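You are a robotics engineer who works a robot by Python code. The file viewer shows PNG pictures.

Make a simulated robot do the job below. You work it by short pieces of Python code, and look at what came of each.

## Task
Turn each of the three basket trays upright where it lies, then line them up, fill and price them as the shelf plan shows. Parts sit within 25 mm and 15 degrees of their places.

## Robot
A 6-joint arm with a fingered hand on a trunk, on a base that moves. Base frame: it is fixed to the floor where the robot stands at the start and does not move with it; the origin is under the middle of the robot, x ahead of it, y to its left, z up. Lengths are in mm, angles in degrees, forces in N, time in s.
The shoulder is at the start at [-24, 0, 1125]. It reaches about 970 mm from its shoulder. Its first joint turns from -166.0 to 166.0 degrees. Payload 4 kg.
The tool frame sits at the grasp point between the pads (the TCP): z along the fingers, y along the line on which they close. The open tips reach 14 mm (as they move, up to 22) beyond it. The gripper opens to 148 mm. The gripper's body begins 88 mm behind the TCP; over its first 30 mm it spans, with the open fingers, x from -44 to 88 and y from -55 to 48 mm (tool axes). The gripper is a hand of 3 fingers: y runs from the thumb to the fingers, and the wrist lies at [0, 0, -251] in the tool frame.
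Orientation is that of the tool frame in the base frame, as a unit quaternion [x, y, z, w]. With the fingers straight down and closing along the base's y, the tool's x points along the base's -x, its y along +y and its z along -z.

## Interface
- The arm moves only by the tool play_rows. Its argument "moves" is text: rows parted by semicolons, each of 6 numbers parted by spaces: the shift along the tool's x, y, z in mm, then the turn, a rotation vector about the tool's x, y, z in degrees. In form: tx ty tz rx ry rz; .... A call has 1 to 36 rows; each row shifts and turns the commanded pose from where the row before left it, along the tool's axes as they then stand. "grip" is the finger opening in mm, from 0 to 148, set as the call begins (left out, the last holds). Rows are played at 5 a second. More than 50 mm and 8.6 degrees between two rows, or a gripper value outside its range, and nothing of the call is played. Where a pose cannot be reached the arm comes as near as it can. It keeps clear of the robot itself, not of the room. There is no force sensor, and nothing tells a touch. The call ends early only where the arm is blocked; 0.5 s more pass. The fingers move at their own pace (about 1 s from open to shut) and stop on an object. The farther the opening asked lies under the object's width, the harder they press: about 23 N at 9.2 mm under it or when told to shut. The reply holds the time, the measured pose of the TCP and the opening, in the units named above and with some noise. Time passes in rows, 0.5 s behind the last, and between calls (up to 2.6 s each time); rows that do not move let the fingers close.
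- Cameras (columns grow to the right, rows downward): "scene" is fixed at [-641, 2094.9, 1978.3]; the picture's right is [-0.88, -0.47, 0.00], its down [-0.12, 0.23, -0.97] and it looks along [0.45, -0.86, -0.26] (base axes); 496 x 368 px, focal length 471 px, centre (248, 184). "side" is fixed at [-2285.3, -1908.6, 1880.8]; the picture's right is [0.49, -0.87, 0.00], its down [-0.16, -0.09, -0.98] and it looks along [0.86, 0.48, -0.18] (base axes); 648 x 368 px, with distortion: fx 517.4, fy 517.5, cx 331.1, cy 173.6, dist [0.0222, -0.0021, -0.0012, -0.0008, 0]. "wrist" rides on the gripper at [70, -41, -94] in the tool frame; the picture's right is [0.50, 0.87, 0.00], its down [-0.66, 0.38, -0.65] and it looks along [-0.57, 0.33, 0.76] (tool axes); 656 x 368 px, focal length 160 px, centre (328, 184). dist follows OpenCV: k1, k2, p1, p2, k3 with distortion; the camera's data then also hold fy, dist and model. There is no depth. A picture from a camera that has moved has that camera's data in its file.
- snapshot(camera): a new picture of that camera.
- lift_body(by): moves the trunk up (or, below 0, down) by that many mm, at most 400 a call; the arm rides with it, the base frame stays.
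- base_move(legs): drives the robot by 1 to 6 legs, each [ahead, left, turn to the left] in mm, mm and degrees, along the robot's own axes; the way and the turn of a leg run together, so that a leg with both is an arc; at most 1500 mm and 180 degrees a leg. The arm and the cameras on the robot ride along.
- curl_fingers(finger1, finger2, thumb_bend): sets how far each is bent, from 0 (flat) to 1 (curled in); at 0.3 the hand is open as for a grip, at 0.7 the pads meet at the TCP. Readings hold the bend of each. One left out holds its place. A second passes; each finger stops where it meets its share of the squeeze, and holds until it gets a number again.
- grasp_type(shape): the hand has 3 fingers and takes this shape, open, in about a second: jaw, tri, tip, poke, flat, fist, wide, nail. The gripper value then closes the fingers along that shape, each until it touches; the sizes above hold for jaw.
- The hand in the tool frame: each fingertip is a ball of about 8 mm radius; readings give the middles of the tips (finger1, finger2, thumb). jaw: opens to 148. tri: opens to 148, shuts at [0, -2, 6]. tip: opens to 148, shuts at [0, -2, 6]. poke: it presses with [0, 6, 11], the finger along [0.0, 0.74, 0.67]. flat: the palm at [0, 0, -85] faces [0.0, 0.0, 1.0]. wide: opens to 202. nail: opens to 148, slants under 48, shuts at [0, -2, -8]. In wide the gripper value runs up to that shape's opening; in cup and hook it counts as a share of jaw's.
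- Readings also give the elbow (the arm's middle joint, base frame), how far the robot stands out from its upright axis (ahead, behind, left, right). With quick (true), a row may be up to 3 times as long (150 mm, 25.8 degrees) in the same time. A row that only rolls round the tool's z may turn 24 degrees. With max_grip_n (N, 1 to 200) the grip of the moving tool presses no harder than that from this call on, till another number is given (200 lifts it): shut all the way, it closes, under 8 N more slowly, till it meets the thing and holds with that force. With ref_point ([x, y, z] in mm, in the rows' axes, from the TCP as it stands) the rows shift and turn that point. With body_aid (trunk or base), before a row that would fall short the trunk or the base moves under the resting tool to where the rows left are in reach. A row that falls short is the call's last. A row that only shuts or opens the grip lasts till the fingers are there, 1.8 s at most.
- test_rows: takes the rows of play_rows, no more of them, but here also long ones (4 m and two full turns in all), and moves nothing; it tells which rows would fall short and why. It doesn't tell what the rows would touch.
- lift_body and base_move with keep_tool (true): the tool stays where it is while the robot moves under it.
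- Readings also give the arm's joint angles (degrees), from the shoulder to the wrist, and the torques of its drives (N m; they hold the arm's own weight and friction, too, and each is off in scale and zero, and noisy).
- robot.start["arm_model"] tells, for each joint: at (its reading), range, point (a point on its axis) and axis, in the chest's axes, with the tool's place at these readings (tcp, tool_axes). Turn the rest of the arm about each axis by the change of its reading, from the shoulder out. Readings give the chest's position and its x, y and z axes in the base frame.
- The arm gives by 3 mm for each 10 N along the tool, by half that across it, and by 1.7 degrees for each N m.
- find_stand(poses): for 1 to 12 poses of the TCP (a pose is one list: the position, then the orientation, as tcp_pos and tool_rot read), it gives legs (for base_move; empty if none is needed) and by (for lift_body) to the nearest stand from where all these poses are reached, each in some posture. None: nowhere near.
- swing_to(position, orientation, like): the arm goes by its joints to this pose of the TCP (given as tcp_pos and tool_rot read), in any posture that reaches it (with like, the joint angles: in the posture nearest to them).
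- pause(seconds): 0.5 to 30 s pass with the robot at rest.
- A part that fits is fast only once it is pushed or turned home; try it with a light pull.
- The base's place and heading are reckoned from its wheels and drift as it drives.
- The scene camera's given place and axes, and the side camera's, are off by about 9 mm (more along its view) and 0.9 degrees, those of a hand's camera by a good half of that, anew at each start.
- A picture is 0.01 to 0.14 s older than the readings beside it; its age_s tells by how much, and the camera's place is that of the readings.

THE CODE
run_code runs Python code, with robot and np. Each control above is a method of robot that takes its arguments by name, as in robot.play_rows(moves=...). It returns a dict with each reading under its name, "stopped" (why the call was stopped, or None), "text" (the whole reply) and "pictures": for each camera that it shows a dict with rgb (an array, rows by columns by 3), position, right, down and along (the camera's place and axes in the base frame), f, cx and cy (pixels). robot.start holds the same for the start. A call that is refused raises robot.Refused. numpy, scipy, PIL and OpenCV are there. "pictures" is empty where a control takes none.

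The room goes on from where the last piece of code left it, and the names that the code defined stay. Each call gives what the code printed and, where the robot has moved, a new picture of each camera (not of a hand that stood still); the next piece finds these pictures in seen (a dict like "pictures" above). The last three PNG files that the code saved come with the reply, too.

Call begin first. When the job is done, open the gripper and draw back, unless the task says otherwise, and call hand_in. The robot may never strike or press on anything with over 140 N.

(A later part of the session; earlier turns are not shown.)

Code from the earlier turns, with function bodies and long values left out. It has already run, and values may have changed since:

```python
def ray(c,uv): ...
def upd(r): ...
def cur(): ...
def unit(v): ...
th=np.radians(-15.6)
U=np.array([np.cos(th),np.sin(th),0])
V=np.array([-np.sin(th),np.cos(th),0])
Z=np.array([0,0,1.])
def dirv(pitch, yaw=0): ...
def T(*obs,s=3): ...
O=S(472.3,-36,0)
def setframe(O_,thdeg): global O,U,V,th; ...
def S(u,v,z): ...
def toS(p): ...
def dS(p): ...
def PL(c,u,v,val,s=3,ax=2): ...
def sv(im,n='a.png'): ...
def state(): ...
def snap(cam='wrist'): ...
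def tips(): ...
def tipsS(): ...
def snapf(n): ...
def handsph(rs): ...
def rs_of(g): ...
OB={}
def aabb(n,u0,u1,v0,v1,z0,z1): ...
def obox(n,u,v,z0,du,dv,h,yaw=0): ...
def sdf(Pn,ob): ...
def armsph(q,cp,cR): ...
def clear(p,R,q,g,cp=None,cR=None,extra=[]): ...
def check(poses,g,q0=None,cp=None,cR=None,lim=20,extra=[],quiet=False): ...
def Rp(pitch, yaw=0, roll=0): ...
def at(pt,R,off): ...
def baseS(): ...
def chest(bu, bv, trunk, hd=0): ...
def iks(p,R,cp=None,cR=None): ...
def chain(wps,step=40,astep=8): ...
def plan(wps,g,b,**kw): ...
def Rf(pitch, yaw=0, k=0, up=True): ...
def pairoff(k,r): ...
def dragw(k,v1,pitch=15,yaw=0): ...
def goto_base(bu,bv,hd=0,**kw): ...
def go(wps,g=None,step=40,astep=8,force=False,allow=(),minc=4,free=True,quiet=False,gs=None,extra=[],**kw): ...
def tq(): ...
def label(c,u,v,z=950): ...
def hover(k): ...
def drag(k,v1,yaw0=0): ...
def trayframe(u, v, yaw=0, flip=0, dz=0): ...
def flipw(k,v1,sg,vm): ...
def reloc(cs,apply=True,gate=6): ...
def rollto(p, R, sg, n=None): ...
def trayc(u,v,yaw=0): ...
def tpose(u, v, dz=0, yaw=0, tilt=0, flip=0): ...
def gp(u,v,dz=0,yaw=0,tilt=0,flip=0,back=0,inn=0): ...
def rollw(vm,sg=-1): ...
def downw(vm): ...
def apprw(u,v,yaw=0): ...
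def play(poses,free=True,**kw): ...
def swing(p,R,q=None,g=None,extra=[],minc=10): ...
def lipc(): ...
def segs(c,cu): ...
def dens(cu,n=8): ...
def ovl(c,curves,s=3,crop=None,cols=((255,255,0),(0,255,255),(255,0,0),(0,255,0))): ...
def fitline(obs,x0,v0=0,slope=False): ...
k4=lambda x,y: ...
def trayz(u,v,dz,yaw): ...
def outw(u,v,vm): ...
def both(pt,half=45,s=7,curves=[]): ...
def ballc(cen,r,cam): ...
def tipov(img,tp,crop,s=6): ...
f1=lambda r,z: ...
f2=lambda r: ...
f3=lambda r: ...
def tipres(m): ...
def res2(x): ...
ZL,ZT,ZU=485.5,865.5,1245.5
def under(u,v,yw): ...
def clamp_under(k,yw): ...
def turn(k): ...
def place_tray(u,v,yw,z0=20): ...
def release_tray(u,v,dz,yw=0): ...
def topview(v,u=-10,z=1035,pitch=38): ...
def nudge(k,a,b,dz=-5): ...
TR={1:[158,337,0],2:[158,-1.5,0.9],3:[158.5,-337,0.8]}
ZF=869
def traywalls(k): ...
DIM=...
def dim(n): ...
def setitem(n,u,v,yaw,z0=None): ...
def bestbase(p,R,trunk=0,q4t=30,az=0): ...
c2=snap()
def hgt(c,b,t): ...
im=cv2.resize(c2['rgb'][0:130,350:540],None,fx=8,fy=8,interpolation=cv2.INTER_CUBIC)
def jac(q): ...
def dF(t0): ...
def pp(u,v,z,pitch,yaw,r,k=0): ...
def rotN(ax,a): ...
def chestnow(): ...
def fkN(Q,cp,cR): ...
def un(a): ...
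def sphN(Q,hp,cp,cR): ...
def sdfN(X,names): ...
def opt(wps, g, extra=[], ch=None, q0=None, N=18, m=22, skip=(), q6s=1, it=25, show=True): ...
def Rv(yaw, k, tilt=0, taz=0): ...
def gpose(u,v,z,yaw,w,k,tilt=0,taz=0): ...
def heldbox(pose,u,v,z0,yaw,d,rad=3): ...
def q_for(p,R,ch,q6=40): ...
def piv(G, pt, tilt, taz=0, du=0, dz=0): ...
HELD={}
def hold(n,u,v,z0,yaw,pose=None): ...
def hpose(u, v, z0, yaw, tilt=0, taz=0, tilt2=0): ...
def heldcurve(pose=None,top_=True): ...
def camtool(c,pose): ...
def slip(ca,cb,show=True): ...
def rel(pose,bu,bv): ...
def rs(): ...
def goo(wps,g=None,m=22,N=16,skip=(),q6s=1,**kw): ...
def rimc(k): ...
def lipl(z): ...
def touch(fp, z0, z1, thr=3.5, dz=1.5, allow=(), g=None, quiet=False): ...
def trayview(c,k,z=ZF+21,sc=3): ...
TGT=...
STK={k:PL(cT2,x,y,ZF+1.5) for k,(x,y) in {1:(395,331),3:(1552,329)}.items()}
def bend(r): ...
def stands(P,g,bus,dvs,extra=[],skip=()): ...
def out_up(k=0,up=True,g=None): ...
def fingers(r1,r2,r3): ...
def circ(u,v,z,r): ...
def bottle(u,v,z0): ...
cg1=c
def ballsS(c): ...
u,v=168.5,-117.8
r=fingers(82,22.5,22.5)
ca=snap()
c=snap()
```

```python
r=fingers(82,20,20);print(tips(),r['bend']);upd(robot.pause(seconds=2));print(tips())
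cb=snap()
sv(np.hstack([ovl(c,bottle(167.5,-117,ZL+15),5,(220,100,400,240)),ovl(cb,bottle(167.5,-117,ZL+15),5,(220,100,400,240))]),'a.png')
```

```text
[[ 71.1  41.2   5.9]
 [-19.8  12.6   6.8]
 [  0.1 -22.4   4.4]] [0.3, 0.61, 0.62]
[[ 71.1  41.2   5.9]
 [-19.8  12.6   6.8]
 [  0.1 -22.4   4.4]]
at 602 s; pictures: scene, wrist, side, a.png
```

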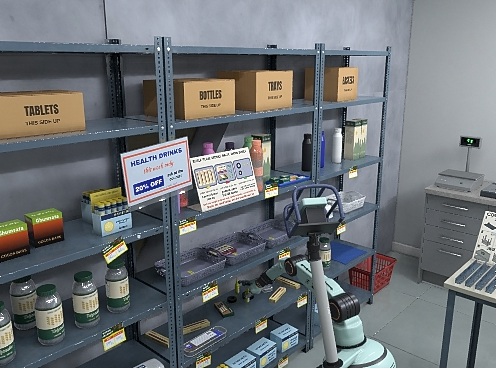

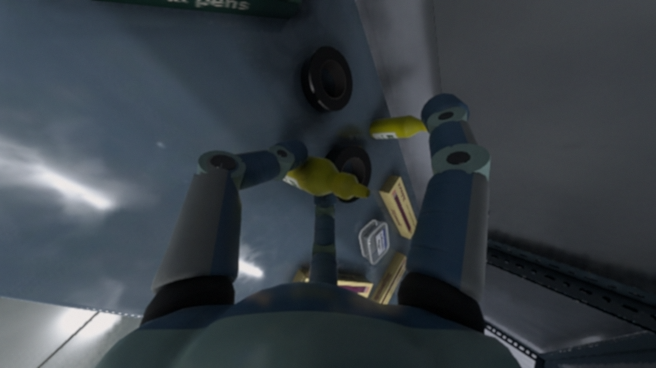

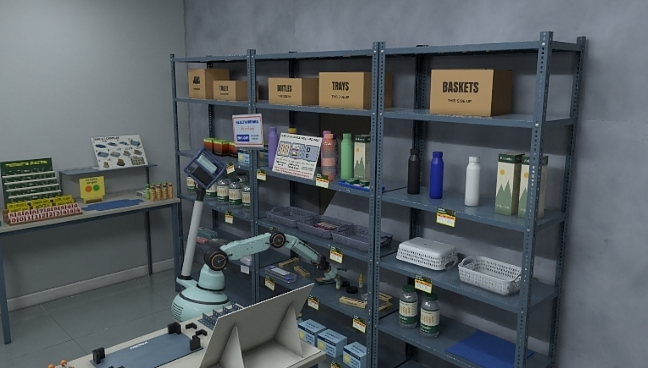

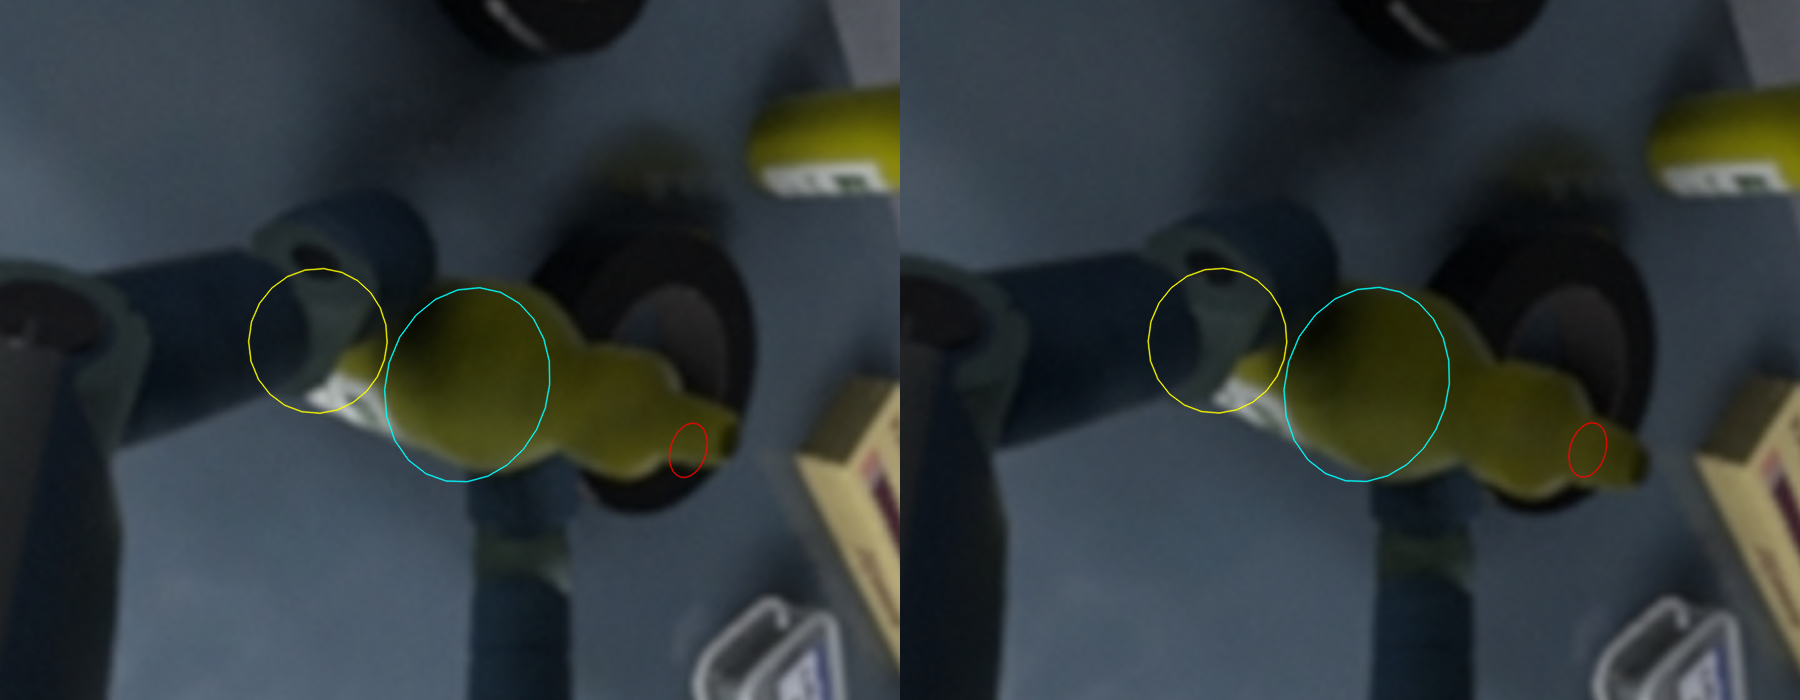

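```python
DIM['g']=(28,28,97)
def holdbottle(n,c,px,hp=41):
    p,R=cur();tp=tips();mid=p+R@((tp[1]+tp[2])/2);o,d=ray(c,px);L=97-hp
    b_=(o-mid)@d;t=-b_-np.sqrt(b_*b_-((o-mid)@(o-mid)-L*L));ax=unit(o+d*t-mid);print('axis',dS(ax).round(3))
    x=unit(U-ax*(U@ax));B=np.stack([x,np.cross(ax,x),ax],1);bot=mid-ax*hp
    ex=[(R.T@(bot+ax*h-p),r,'held') for h,r in((14,14),(30,14),(46,14),(68,10),(90,6))]+[(R.T@(bot+ax*3+B@np.array([11*np.cos(a),11*np.sin(a),0])-p),3,'held') for a in np.arange(0,6.2,.8)]
    HELD.clear();HELD.update(n=n,ex=ex,c=R.T@(bot-p),M=R.T@B);OB.pop(n,None)
holdbottle('g1',cb,(367,192.6))
def tgt(k,n):
    u,v,y=TR[k];du,dv=TGT[k][n][:2];a=np.radians(y);return u+du*np.cos(a)-dv*np.sin(a),v+du*np.sin(a)+dv*np.cos(a)
print(tgt(3,'g2'),tgt(3,'g1'),dS(hpose(0,0,0,0)[1][:,2]))
Ef=hpose(*tgt(3,'g2'),ZF+5,0)
stands(Ef,rs(),(-620,-580,-540),(0,100,200),HELD['ex'],skip=('bT',))
```

```text
axis [-0.  -0.1  1. ]
(np.float64(202.97579964834947), np.float64(-442.38929379040303)) (np.float64(201.98448484427016), np.float64(-371.3962145857424)) [ 0.7 -0.  -0.7]
-620 -441 e0 [-1. 38. 35. -4. 48. 61.] {'t3R0': (19, 'f2.2'), 't3R1': (5, 'f2.2'), 't3R2': (-3, 'f2.1'), 't3Rh': (-1, 'f2.1')}
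-620 -341 e0 [ 9. 41. 30.  7. 51. 49.] {'t3R0': (19, 'f2.2'), 't3R1': (5, 'f2.2'), 't3R2': (-3, 'f2.1'), 't3Rh': (-1, 'f2.1')}
-620 -241 e7 [18. 51. 12. 15. 59. 40.] {'t3R0': (19, 'f2.2'), 't3R1': (5, 'f2.2'), 't3R2': (-3, 'f2.1'), 't3Rh': (-1, 'f2.1')}
-580 -441 e0 [-1. 27. 56. -5. 39. 62.] {'t3R0': (19, 'f2.2'), 't3R1': (5, 'f2.2'), 't3R2': (-3, 'f2.1'), 't3Rh': (-1, 'f2.1')}
-580 -341 e0 [ 9. 29. 53.  9. 40. 46.] {'t3R0': (19, 'f2.2'), 't3R1': (5, 'f2.2'), 't3R2': (-3, 'f2.1'), 't3Rh': (-1, 'f2.1')}
-580 -241 e0 [19. 35. 42. 20. 47. 34.] {'t3R0': (19, 'f2.2'), 't3R1': (5, 'f2.2'), 't3R2': (-3, 'f2.1'), 't3Rh': (-1, 'f2.1')}
-540 -441 e0 [-1. 19. 69. -6. 33. 63.] {'t3R0': (19, 'f2.2'), 't3R1': (5, 'f2.2'), 't3R2': (-3, 'f2.1'), 't3Rh': (-1, 'f2.1')}
-540 -341 e0 [10. 21. 67. 12. 34. 43.] {'t3R0': (19, 'f2.2'), 't3R1': (5, 'f2.2'), 't3R2': (-3, 'f2.1'), 't3Rh': (-1, 'f2.1')}
-540 -241 e0 [21. 26. 59. 25. 40. 28.] {'t3R0': (19, 'f2.2'), 't3R1': (5, 'f2.2'), 't3R2': (-3, 'f2.1'), 't3Rh': (-1, 'f2.1')}
at 602 s; pictures: none, as the robot has not moved
```

```python
Ef=hpose(*tgt(3,'g2'),ZF+5,-27)
stands(Ef,[82,32,32],(-580,-560),(190,),HELD['ex'],skip=('bT',))
B=(-570,-250)
P1=rel(hpose(-70,-290,965,-20),*B);print(toS(P1[0]))
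go([hpose(120,-118,ZL+25,0),hpose(-90,-100,ZL+90,0),hpose(-120,-80,800,0),P1],extra=HELD['ex'],step=30,astep=6)
goto_base(*B);upd(robot.pause(seconds=.5));c=snap();state();print(tips())
sv(ovl(c,[rimc(1),rimc(2),rimc(3),lipl(ZT)],3),'a.png')
```

```text
-580 -253 e0 [ 10.  36.  40. -16.  49.  83.] {'t3R0': (20, 'f2.2'), 't3R1': (9, 'f2.2'), 't3R2': (13, 'f2.2'), 't3Rh': (17, 'f2.1')}
-560 -253 e0 [ 11.  30.  51. -17.  44.  84.] {'t3R0': (20, 'f2.2'), 't3R1': (9, 'f2.2'), 't3R2': (13, 'f2.2'), 't3Rh': (17, 'f2.1')}
[-117.6   43.5 1017.7]
chk n=25 err 0.0 dq 28 q4 56..126 q5 -34..142 q6 13..42 q7 -102..103 {}
base [-568.2 -256.3   -0.8]
t 612.0 tcpS [ -59.9 -292.1 1017.4] z [0.65, -0.27, -0.71] y [0.05, -0.92, 0.39] gap 79.6 q [ -7.7 -17.8 105.4 -33.1  42.3 102.3] trunk -2.0
[[ 71.1  41.2   5.9]
 [-19.8  11.3   6.5]
 [  0.4 -20.9   5.1]]
at 612 s; pictures: scene, wrist, side, a.png
```

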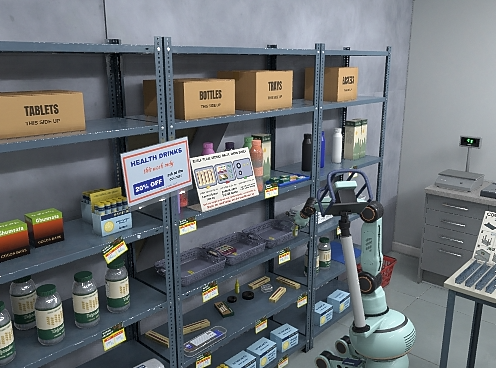

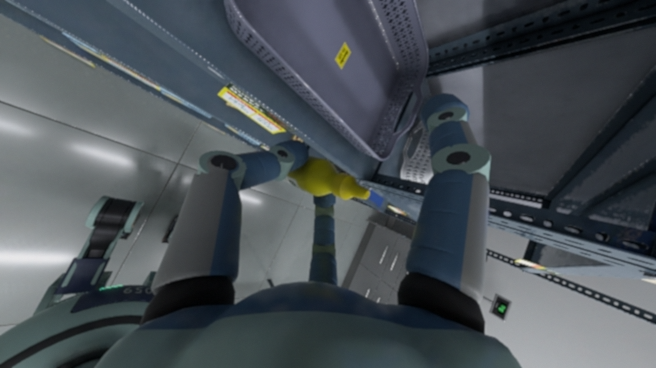

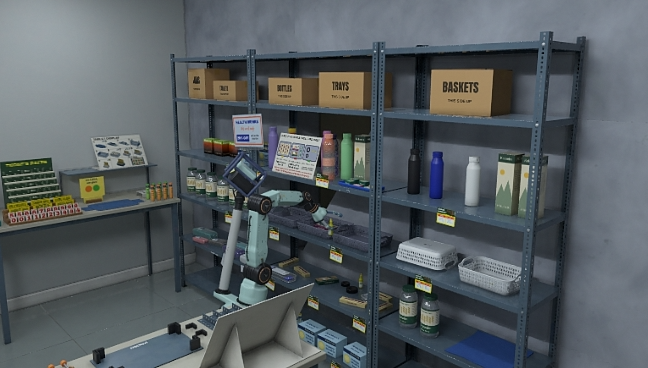

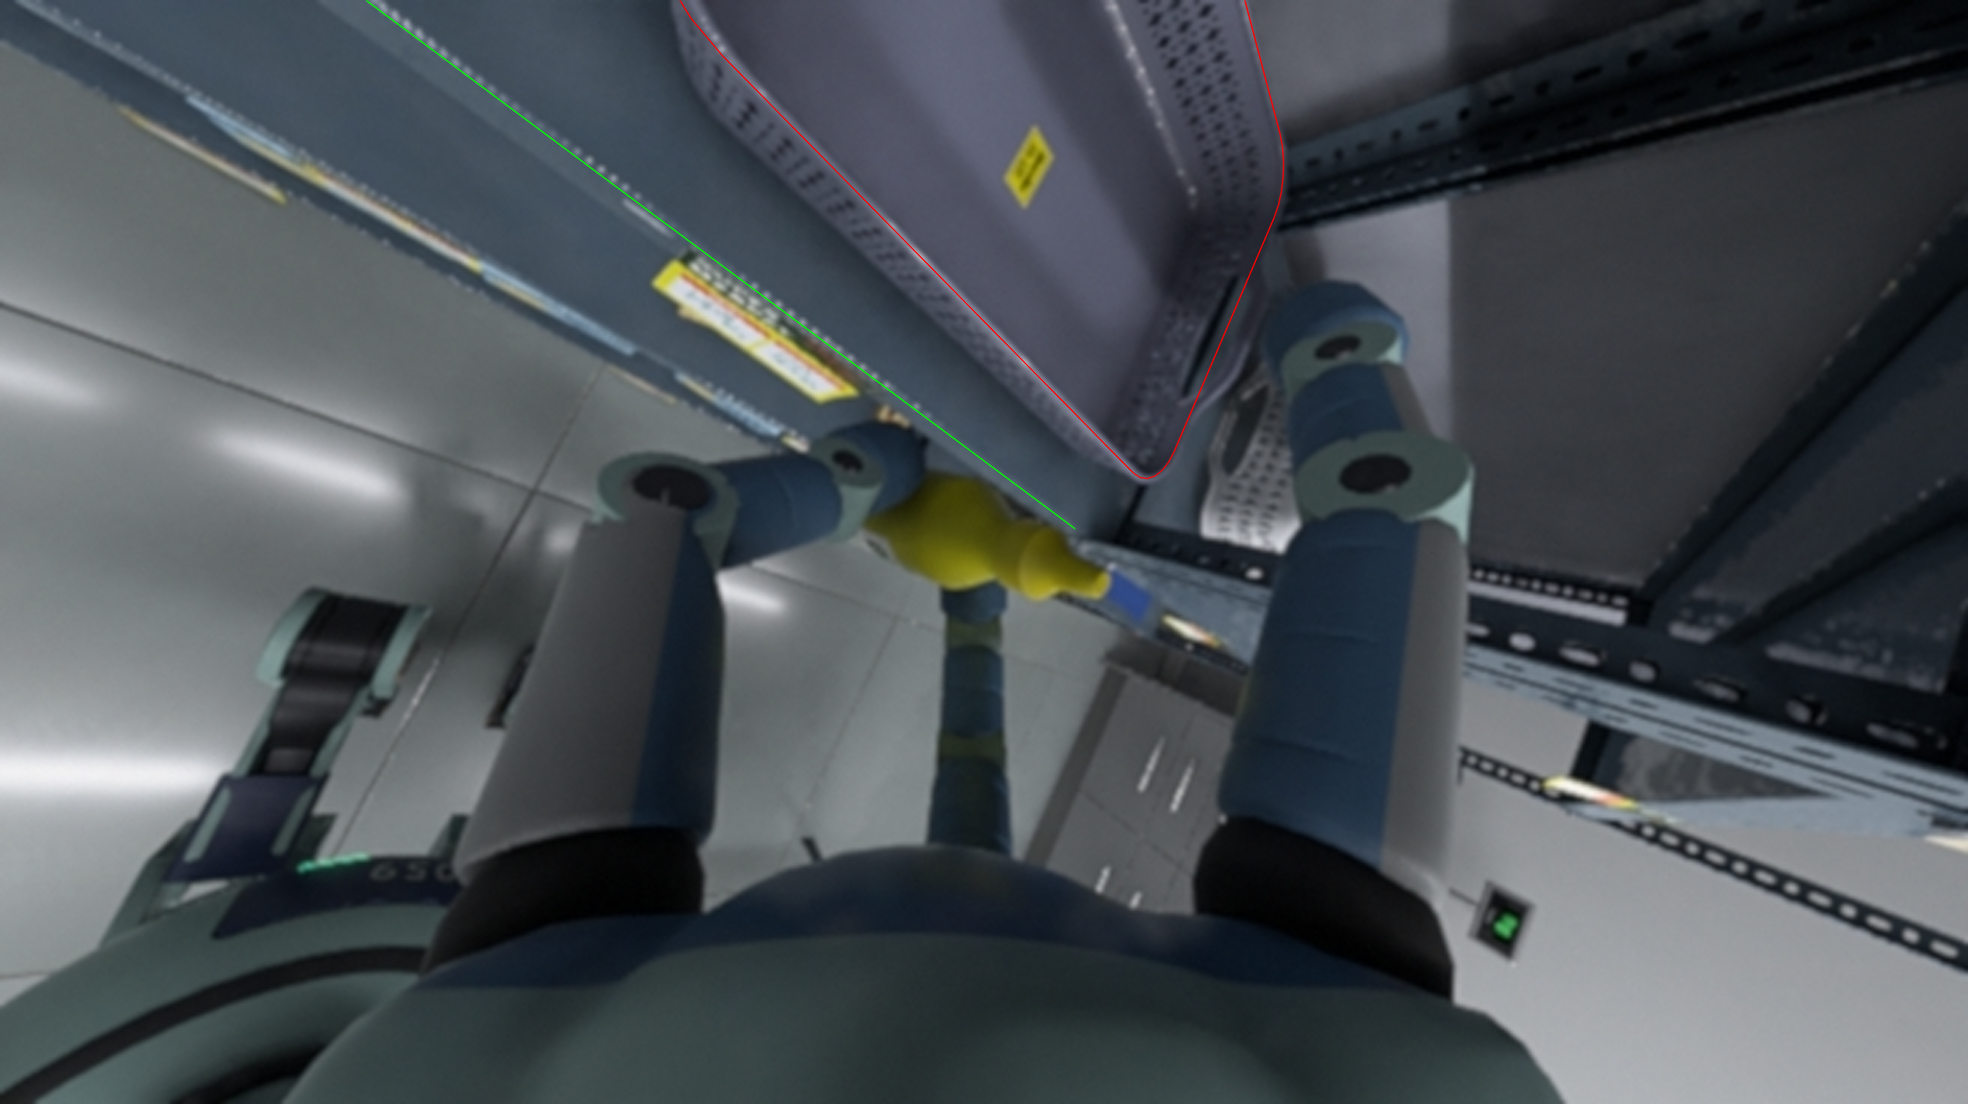

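```python
print(PL(c,1029,166,ZF+1.5)-STK[3])
u,v=tgt(3,'g2');v+=2
go([hpose(120,-390,960,-27),hpose(u-10,v+12,955,-27),hpose(u,v,ZF+12,-27)],extra=HELD['ex'],step=25,astep=6,minc=2)
c=snap();print(tips())
z=touch(lambda z:hpose(u,v,z,-27),ZF+6,ZF-5,thr=2.5)
c2_=snap()
sv(np.hstack([ovl(c,[rimc(3)]+bottle(u,v,ZF+12),2,(100,0,560,300)),ovl(c2_,[rimc(3)]+bottle(u,v,ZF+1.5),2,(100,0,560,300))]),'a.png')
```

```text
[-0.2 -8.5  0. ]
chk n=17 err 0.0 dq 12 q4 32..105 q5 -33..-15 q6 42..60 q7 80..102 {'bT': '15 held@16', 'bU': '-21 j6@10', 't3R1': '18 f2.2@16', 't3R2': '19 f2.2@16'}
Traceback (most recent call last):
  File "code120", line 3, in <module>
    go([hpose(120,-390,960,-27),hpose(u-10,v+12,955,-27),hpose(u,v,ZF+12,-27)],extra=HELD['ex'],step=25,astep=6,minc=2)
    ~~^^^^^^^^^^^^^^^^^^^^^^^^^^^^^^^^^^^^^^^^^^^^^^^^^^^^^^^^^^^^^^^^^^^^^^^^^^^^^^^^^^^^^^^^^^^^^^^^^^^^^^^^^^^^^^^^^
  File "code32", line 13, in go
    if (not ok or bad) and not force: raise RuntimeError('path refused %s'%bad)
                                      ^^^^^^^^^^^^^^^^^^^^^^^^^^^^^^^^^^^^^^^^^
RuntimeError: path refused {'bU': (np.float64(-20.98465399599968), 'j6', 10)}
at 612 s; pictures: none, as the robot has not moved
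```

```python
goo([hpose(70,-370,955,-27),hpose(u-30,v+22,ZF+35,-27)],step=25,astep=5)
c=snap();print(tips())
sv(ovl(c,[rimc(3),circ(*STK[3][:2],ZF+1.5,5),circ(*tgt(3,'g2'),ZF+1.5,14)],3),'a.png')
```

```text
opt {} q [ -8. -18.  56. -33.  42.  87.] [  7.  24. 105. -20.  45. 103.]
[[ 71.1  41.2   5.9]
 [-19.8  11.3   6.5]
 [  0.4 -20.9   5.1]]
at 615 s; pictures: scene, wrist, side, a.png
```

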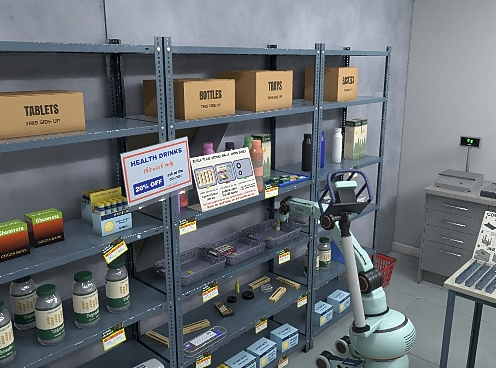

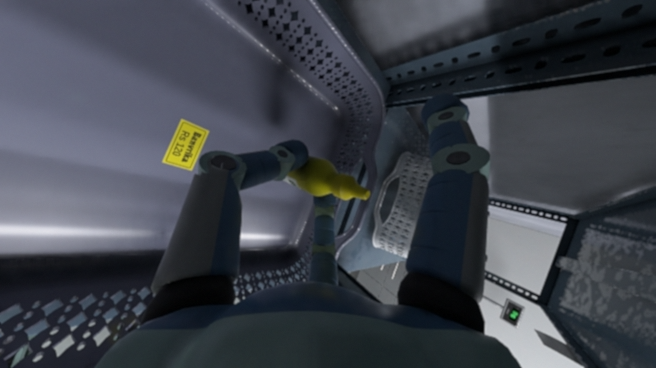

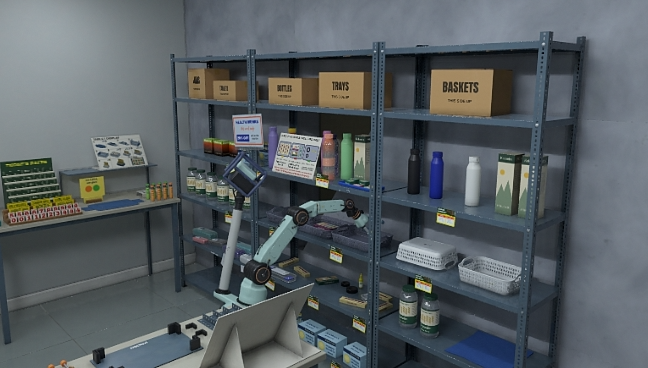

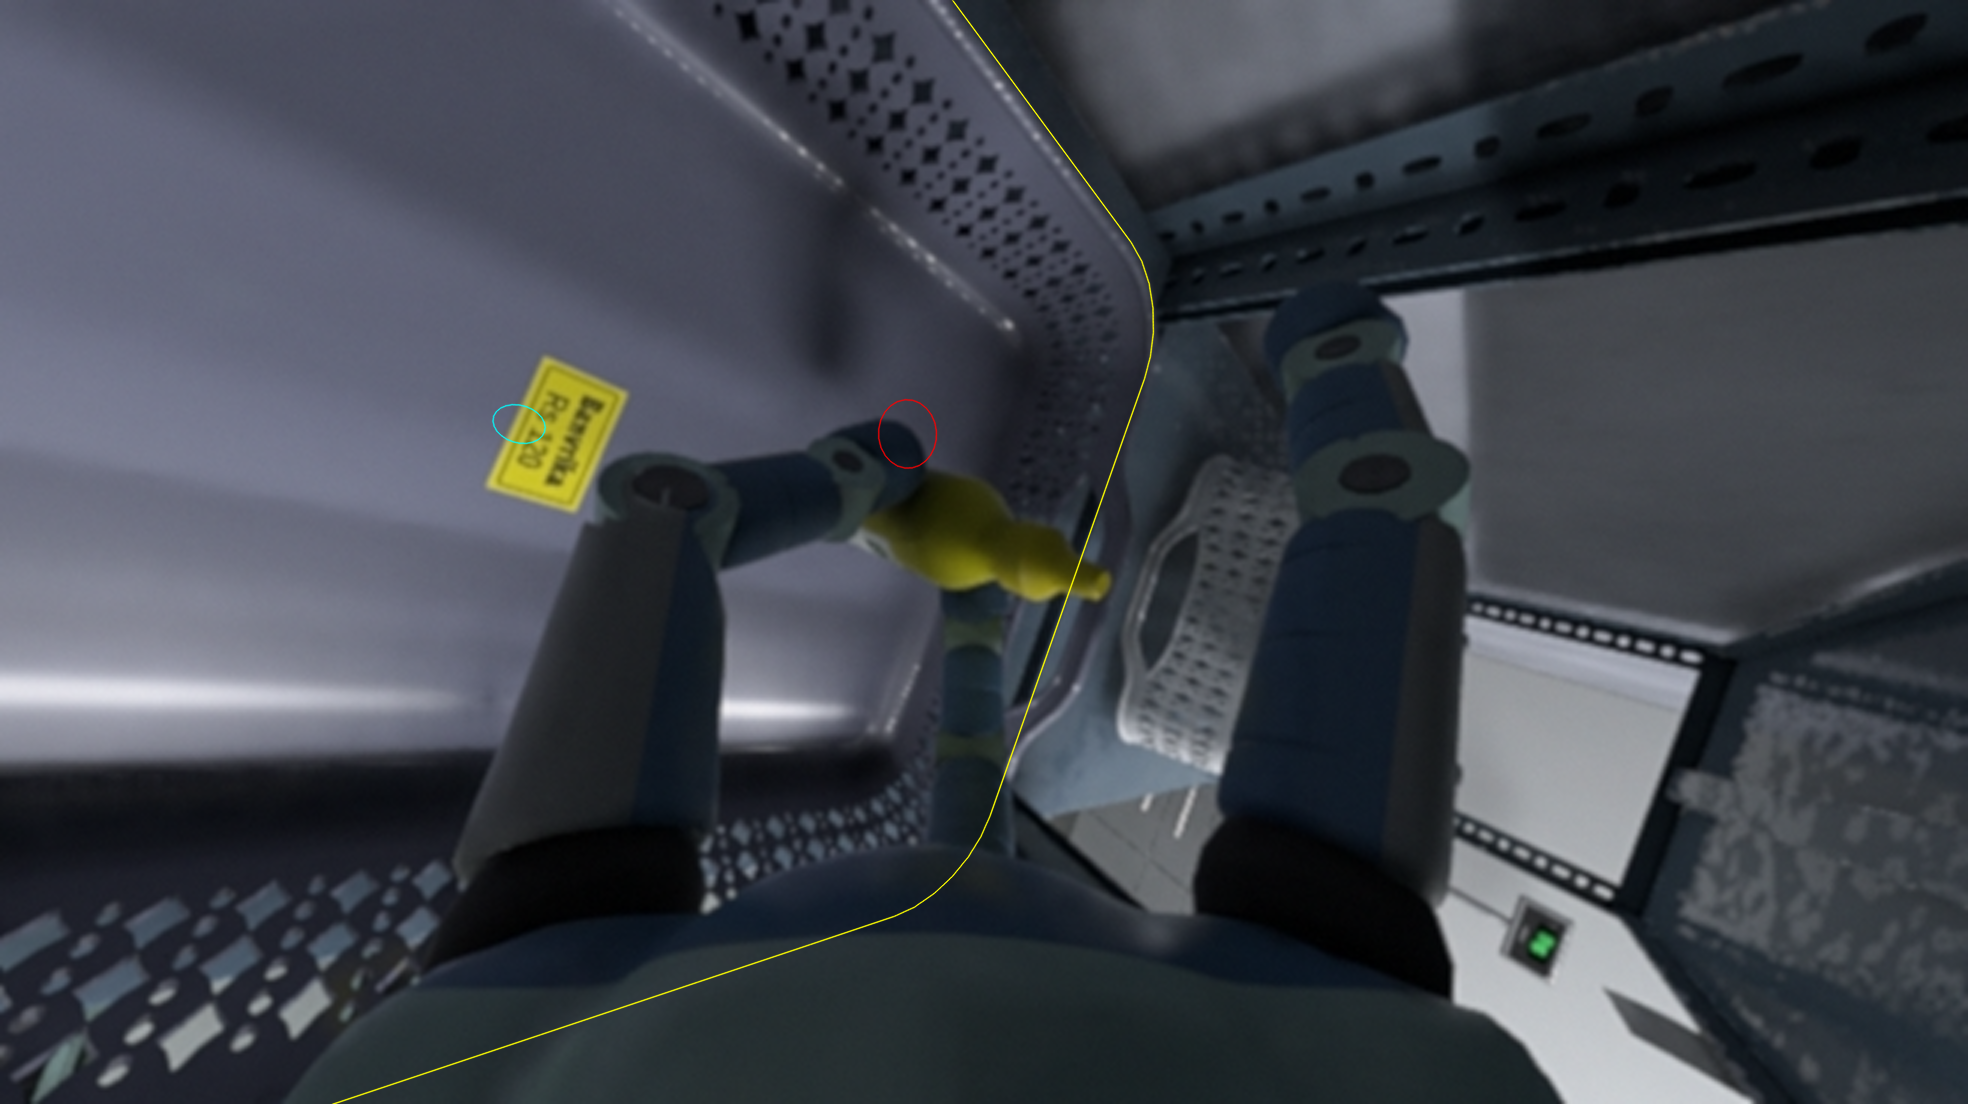

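```python
print(PL(c,560,433,ZF+1.5))
u,v=tgt(3,'g2')
holdbottle('g1',c,(1101/3,584/3))
go([hpose(u,v,ZF+14,-27)],extra=HELD['ex'],step=15,astep=4)
z=touch(lambda z:hpose(u,v,z,-27),ZF+7,ZF-5,thr=2.5)
c2_=snap();print(tipsS())
sv(ovl(c2_,bottle(u,v,ZF+1.5),5,(200,80,460,260)),'a.png')
```

```text
[ 158.6 -340.5  870.5]
axis [-0.1  0.   1. ]
chk n=7 err 22.2 dq 18 q4 12..56 q5 -31..-19 q6 45..77 q7 87..107 {'bT': '18 held@6'}
Traceback (most recent call last):
  File "code122", line 4, in <module>
    go([hpose(u,v,ZF+14,-27)],extra=HELD['ex'],step=15,astep=4)
    ~~^^^^^^^^^^^^^^^^^^^^^^^^^^^^^^^^^^^^^^^^^^^^^^^^^^^^^^^^^
  File "code32", line 13, in go
    if (not ok or bad) and not force: raise RuntimeError('path refused %s'%bad)
                                      ^^^^^^^^^^^^^^^^^^^^^^^^^^^^^^^^^^^^^^^^^
RuntimeError: path refused {}
at 615 s; pictures: none, as the robot has not moved
```

```python
np.set_printoptions(precision=2,suppress=True)
p,R=cur();print(dS(R[:,2]),dS(R@HELD['M'][:,2]))
def botcurves(pose=None):
    p,R=pose or cur();o=p+R@HELD['c'];B=R@HELD['M'];a=np.linspace(0,2*np.pi,25)
    return [np.array([o+B@np.array([r*np.cos(t),r*np.sin(t),h]) for t in a]) for h,r in((0,14),(55,14),(97,3),(76,9))]
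sv(ovl(c,botcurves(),8,(250,120,400,230)),'a.png')
sv(both(p+R@HELD['c']+50*Z,25,12,botcurves()[::2]),'b.png')
```

```text
[ 0.61 -0.35 -0.71] [-0.07  0.03  1.  ]
at 615 s; pictures: a.png, b.png
```

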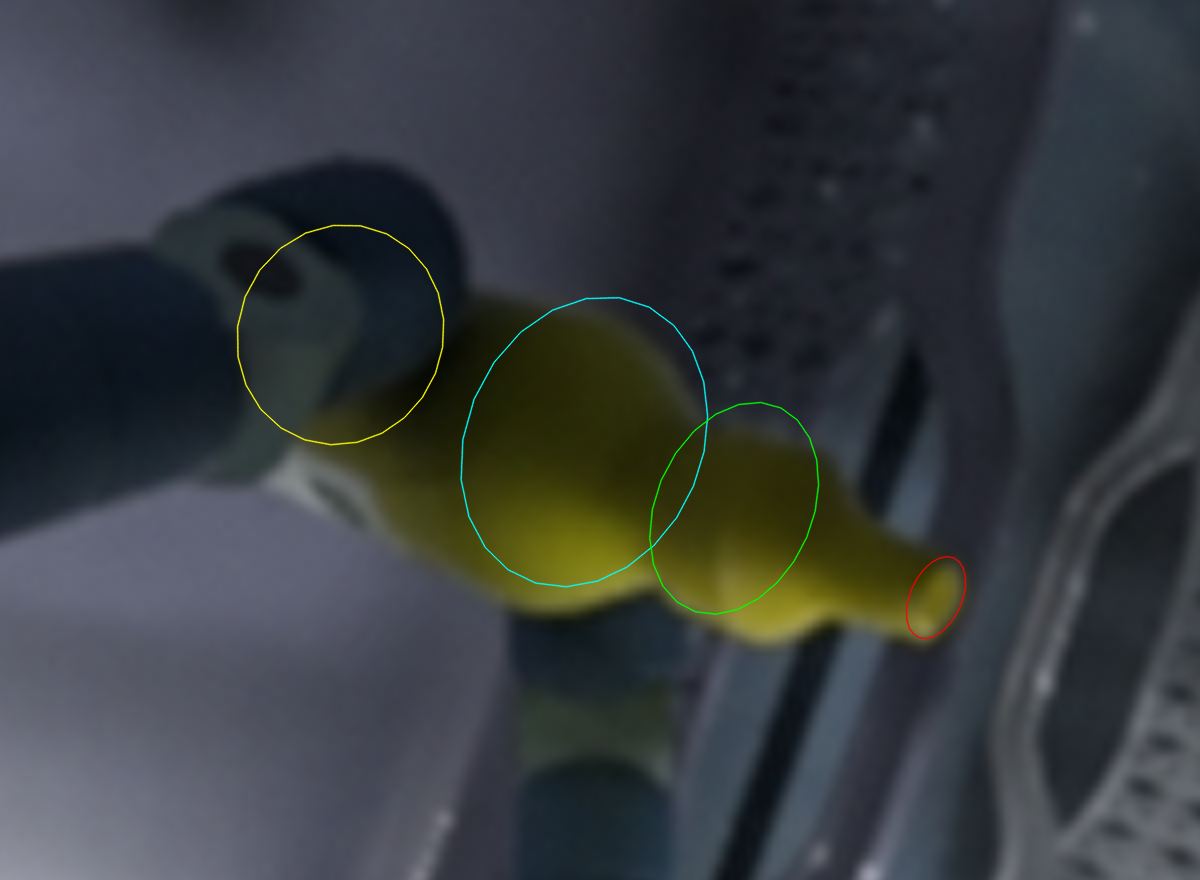

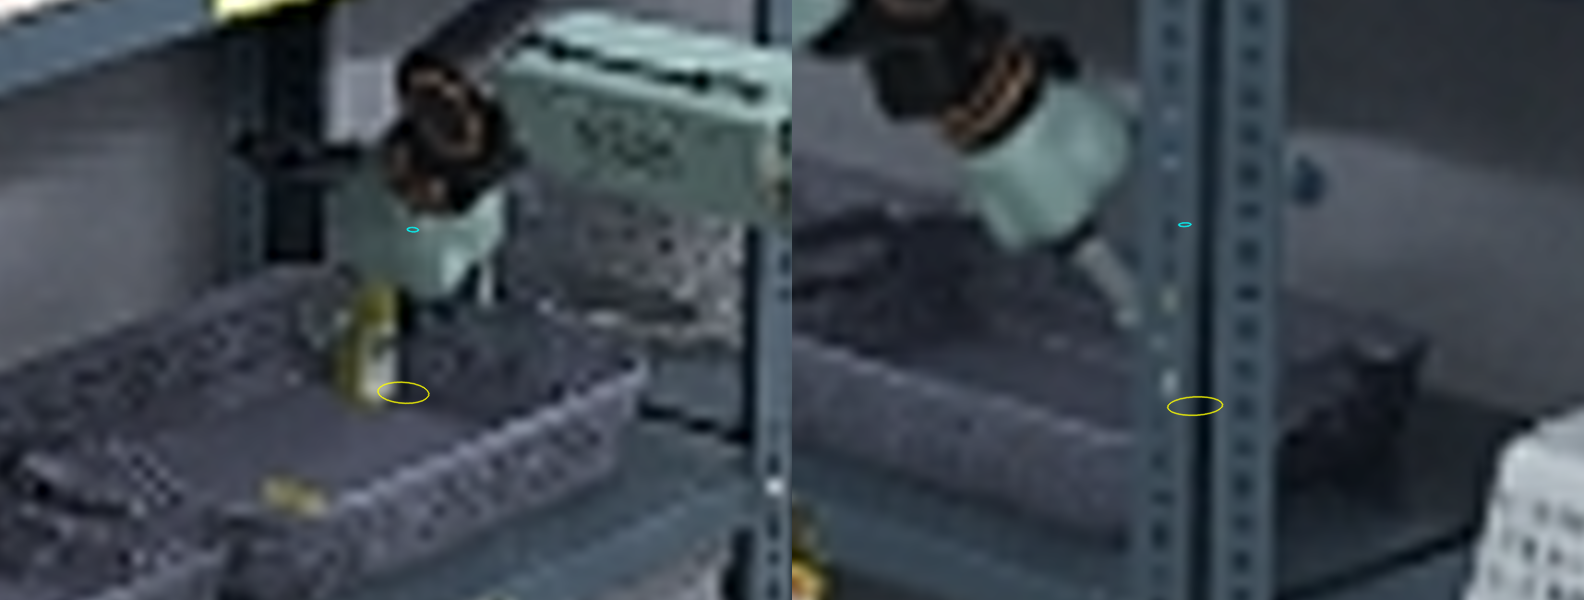

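```python
def holdb2(n,back=3,hp=41,yaw=0):
    p,R=cur();tp=tips();mid=p+R@((tp[1]+tp[2])/2)-back*dirv(0,yaw);bot=mid-Z*hp;B=np.stack([dirv(0,yaw),dirv(0,yaw+90),Z],1)
    ex=[(R.T@(bot+Z*h-p),r,'held') for h,r in((14,14),(30,14),(46,14),(68,10),(90,6))]+[(R.T@(bot+Z*3+B@np.array([11*np.cos(a),11*np.sin(a),0])-p),3,'held') for a in np.arange(0,6.2,.8)]
    HELD.clear();HELD.update(n=n,ex=ex,c=R.T@(bot-p),M=R.T@B);OB.pop(n,None)
holdb2('g1',yaw=-27)
go([hpose(u,v,ZF+14,-27)],extra=HELD['ex'],step=15,astep=4)
z=touch(lambda z:hpose(u,v,z,-27),ZF+8,ZF-5,thr=2.5)
c2_=snap();print(tipsS())
sv(ovl(c2_,botcurves(),5,(200,80,460,260)),'a.png')
```

```text
chk n=4 err 0.0 dq 3 q4 44..56 q5 -19..-16 q6 45..48 q7 83..87 {'bT': '18 held@3', 't3R1': '16 f2.2@3', 't3R2': '16 f2.2@3', 't3Rh': '19 f2.1@3'}
touch [(875.5, 0.0), (874.0, 0.3), (872.5, 0.2), (871.0, 1.5), (869.5, 3.8)]
[[ 265.29 -470.78  978.66]
 [ 195.86 -461.7   913.43]
 [ 212.89 -427.69  913.43]]
at 621 s; pictures: scene, wrist, side, a.png
```

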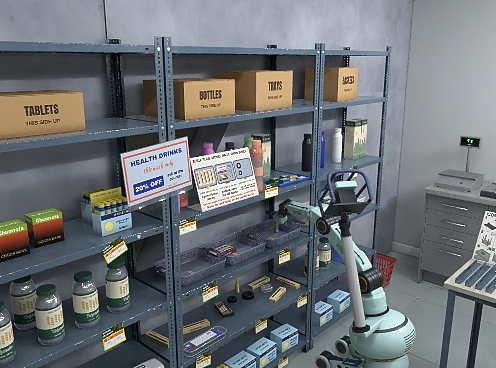

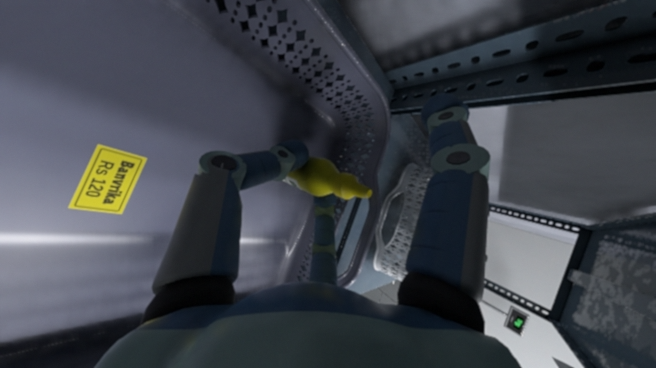

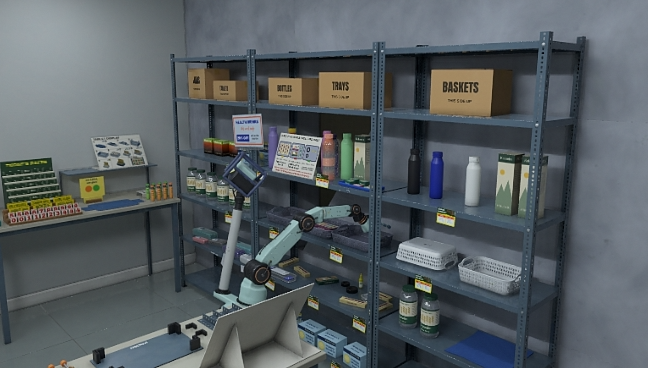

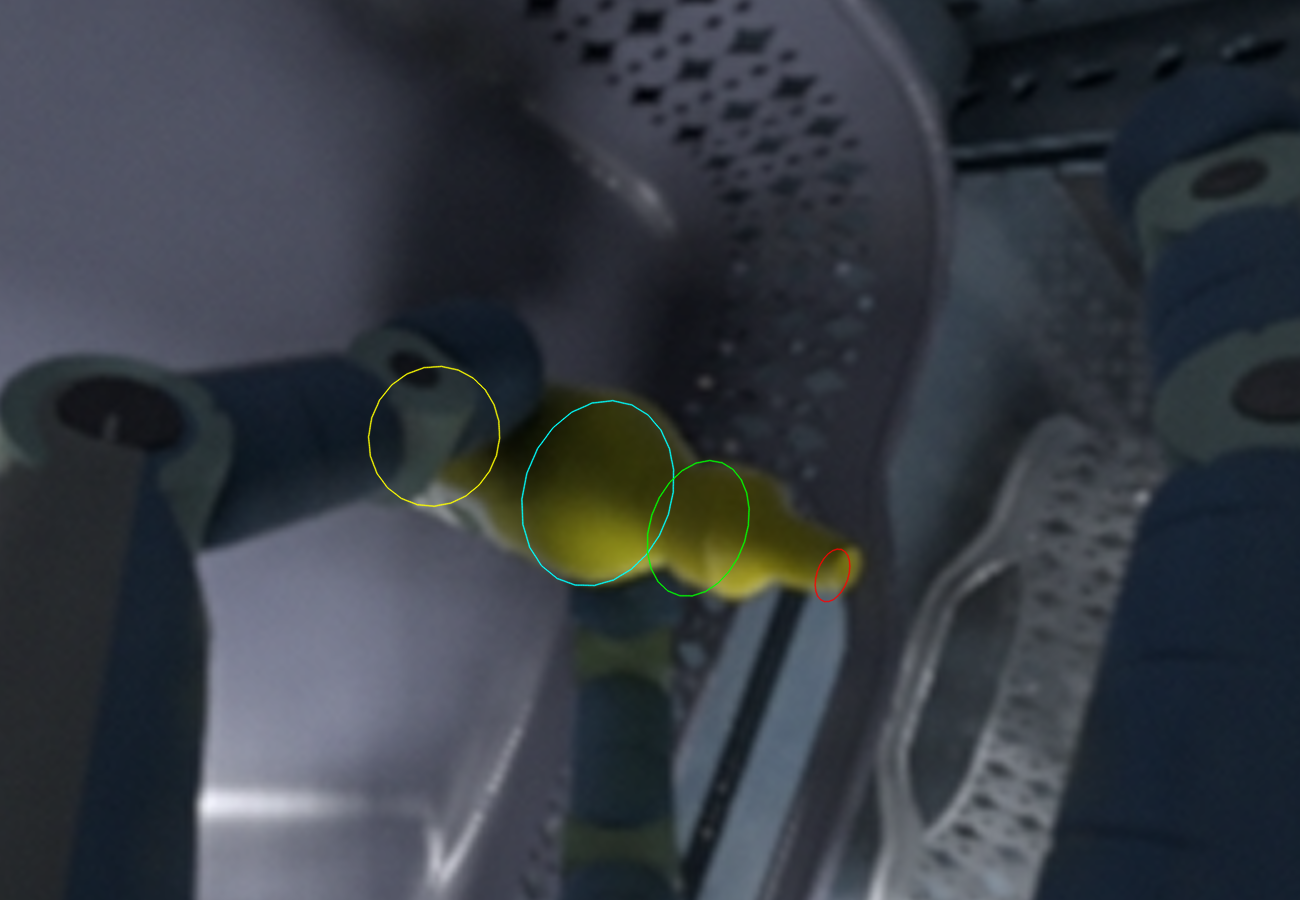

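```python
E=hpose(u,v,z+1,-27);go([E],quiet=True,free=False,allow=('bT',))
fingers(82,26,26);fingers(82,36,36);HELD.clear();setitem('g1',u+1,v,0,ZF+1.5);OB['g1']=(OB['g1'][0],np.array([11,11,48.5]),-27)
d=dirv(0,-27)
go([(E[0]+22*Z-8*d,E[1]),(E[0]+36*Z-95*d,E[1])],step=15,allow=('g1',))
c=snap();sv(ovl(c,bottle(u,v,ZF+1.5)+[rimc(3)],3),'a.png')
```

```text
chk n=8 err 0.0 dq 6 q4 46..73 q5 -23..-16 q6 40..48 q7 83..92 {'t3R1': '10 f2.2@0', 't3R2': '11 f2.2@0', 't3Rh': '15 f2.1@0', 'g1': '12 tip2@0'}
at 625 s; pictures: scene, wrist, side, a.png
```

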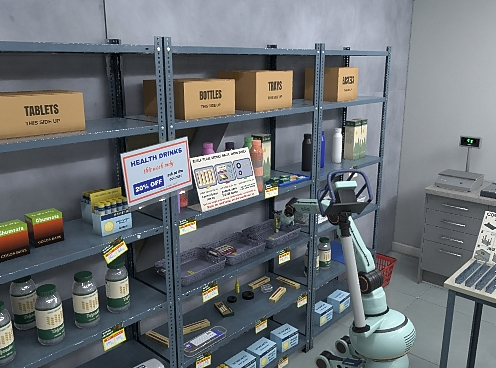

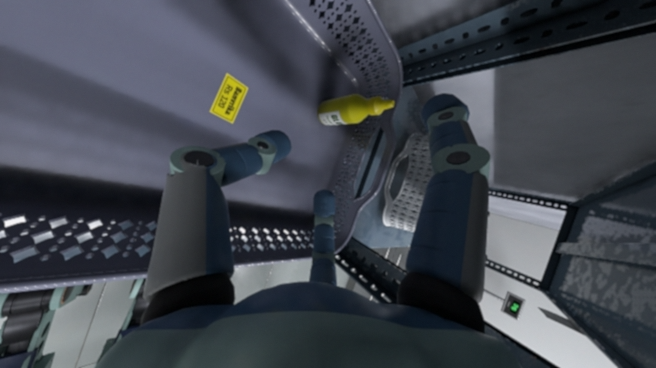

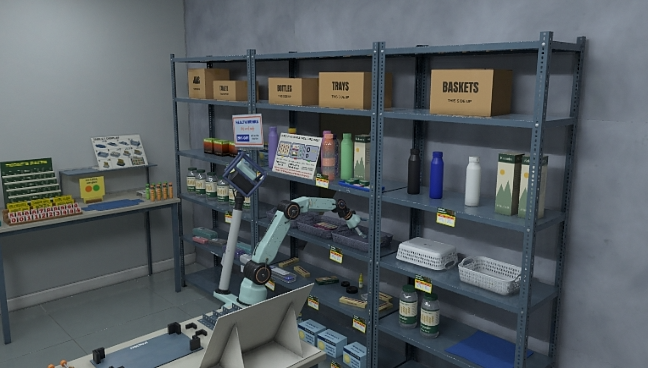

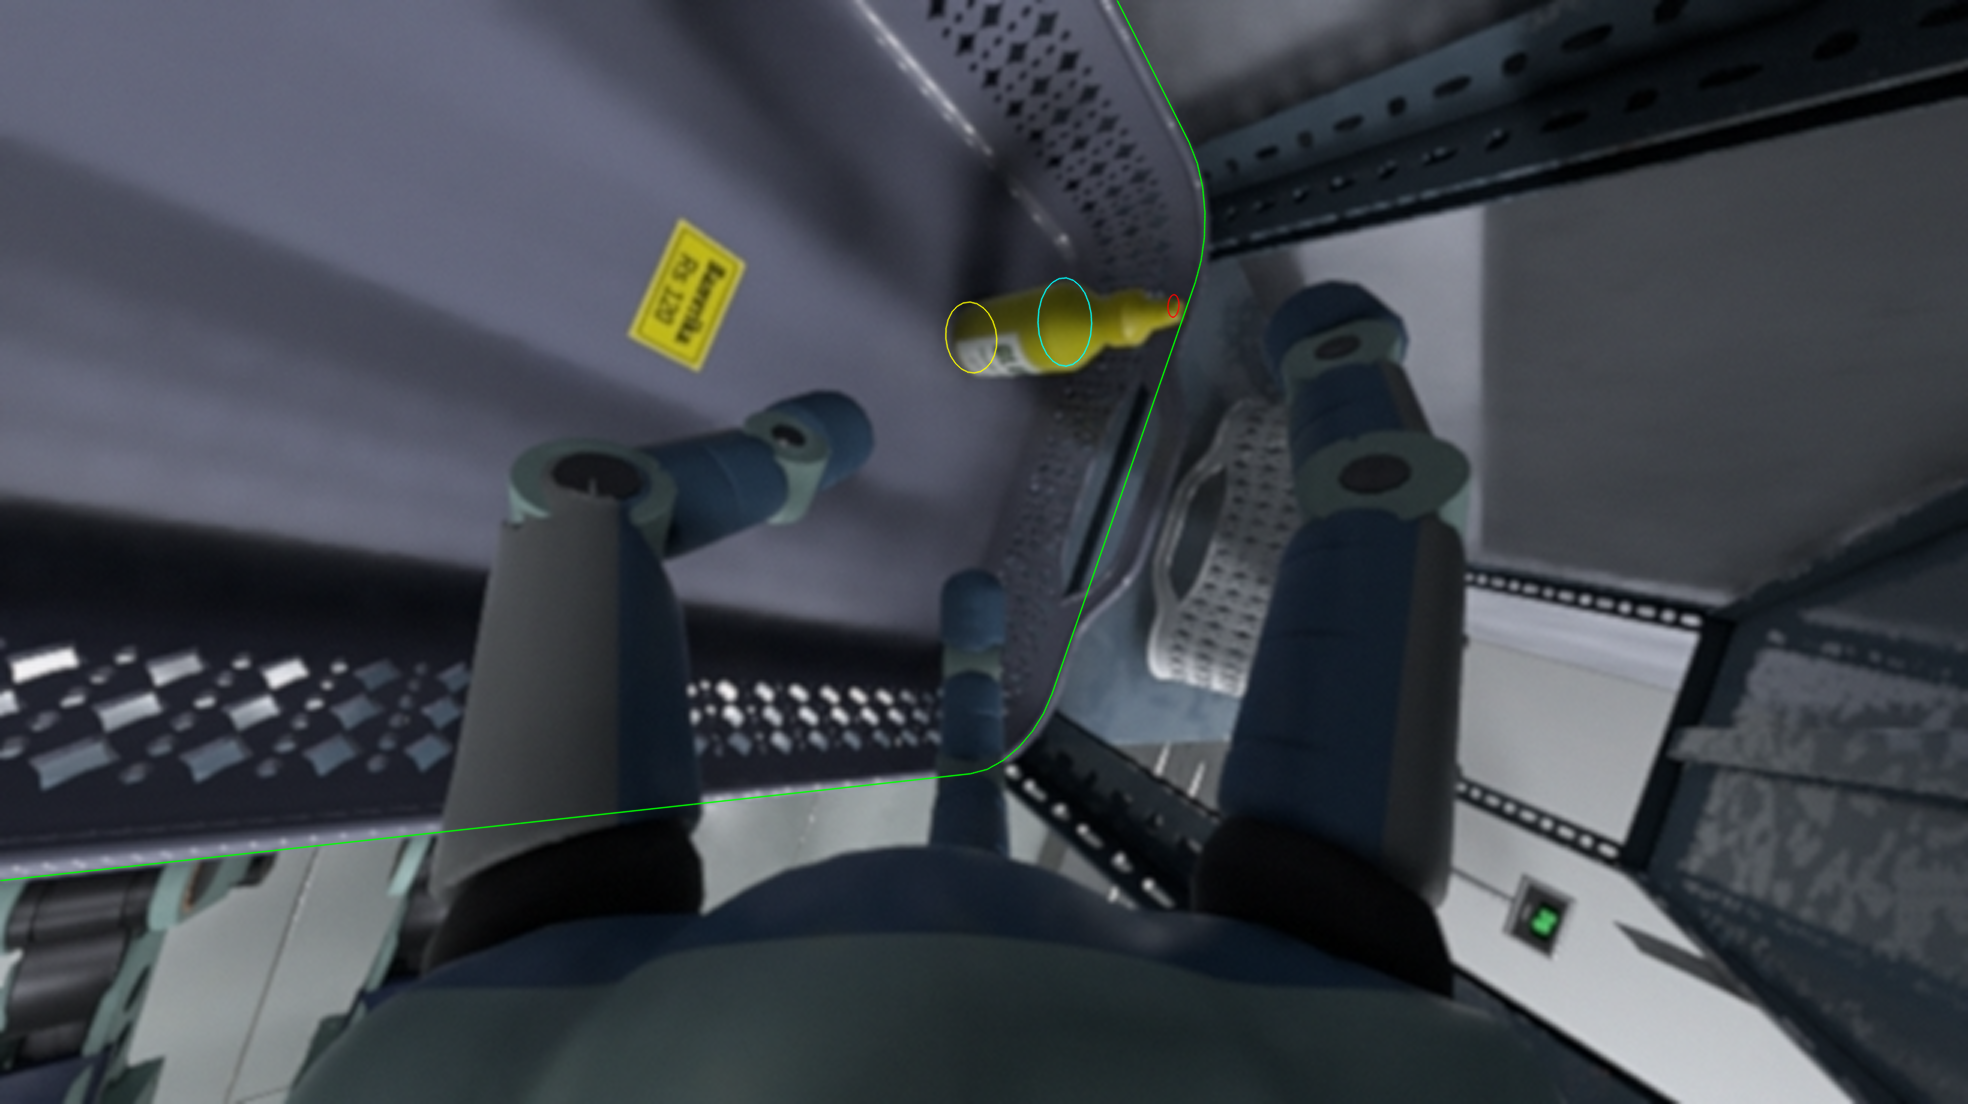

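```python
setframe(O-2.5*V,np.degrees(th))
print(OB['tapeW'],OB['tapeS'])
stands(pp(235,-194,ZL+13,45,0,52),[82,62,62],(-580,-560),(190,),skip=('tapeW',))
out_up();goto_base(-570,0)
fingers(82,64,64)
goo([(S(-110,-120,800),Rf(55,0,0,True)),pp(-50,-194,ZL+100,45,0,52),pp(160,-194,ZL+60,42,0,52)],m=35)
upd(robot.pause(seconds=.5));c=snap();state()
im=ovl(c,[circ(235,-194,ZL+24,38),circ(235,-194,ZL,38),circ(267,-91,ZL+19,29),circ(267,-91,ZL,29)],3)
sv((255*(im/255.)**0.6).astype(np.uint8),'a.png')
```

```text
(array([ 235. , -194. ,  497.5]), array([36., 36., 12.]), 0) (array([267. , -91. , 495.5]), array([28., 28., 10.]), 0)
-580 -4 e0 [16. 71. 37. 44. 19.  9.] {'bL': (1, 'tip3'), 'tagTR': (11, 'fore'), 'tapeS': (15, 'tip3'), 'g2': (-4, 'tip1')}
-560 -4 e0 [16. 66. 48. 61. 16. -9.] {'bL': (1, 'tip3'), 'bT': (18, 'fore'), 'tagTR': (8, 'fore'), 'tapeS': (15, 'tip3'), 'g2': (-4, 'tip1')}
opt {} q [ -1. -18.  73. -23.  40.  60.] [  6.  14. 104.  -0.  45.  92.]
base [-567.83   14.74   -0.65]
opt {'tagTR': '-19 j6@15.0'} q [ -0. -19.  75.   0.  19. -65.] [ 19.  51. 110. 113.  51.  60.]
Traceback (most recent call last):
  File "code126", line 6, in <module>
    goo([(S(-110,-120,800),Rf(55,0,0,True)),pp(-50,-194,ZL+100,45,0,52),pp(160,-194,ZL+60,42,0,52)],m=35)
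    ~~~^^^^^^^^^^^^^^^^^^^^^^^^^^^^^^^^^^^^^^^^^^^^^^^^^^^^^^^^^^^^^^^^^^^^^^^^^^^^^^^^^^^^^^^^^^^^^^^^^^
  File "code106", line 8, in goo
    return go(w,g=g,extra=ex,**kw)
  File "code32", line 13, in go
    if (not ok or bad) and not force: raise RuntimeError('path refused %s'%bad)
                                      ^^^^^^^^^^^^^^^^^^^^^^^^^^^^^^^^^^^^^^^^^
RuntimeError: path refused {'tagTR': (np.float64(-18.656663896806993), 'j6', 28)}
at 632 s; pictures: scene, wrist, side
```

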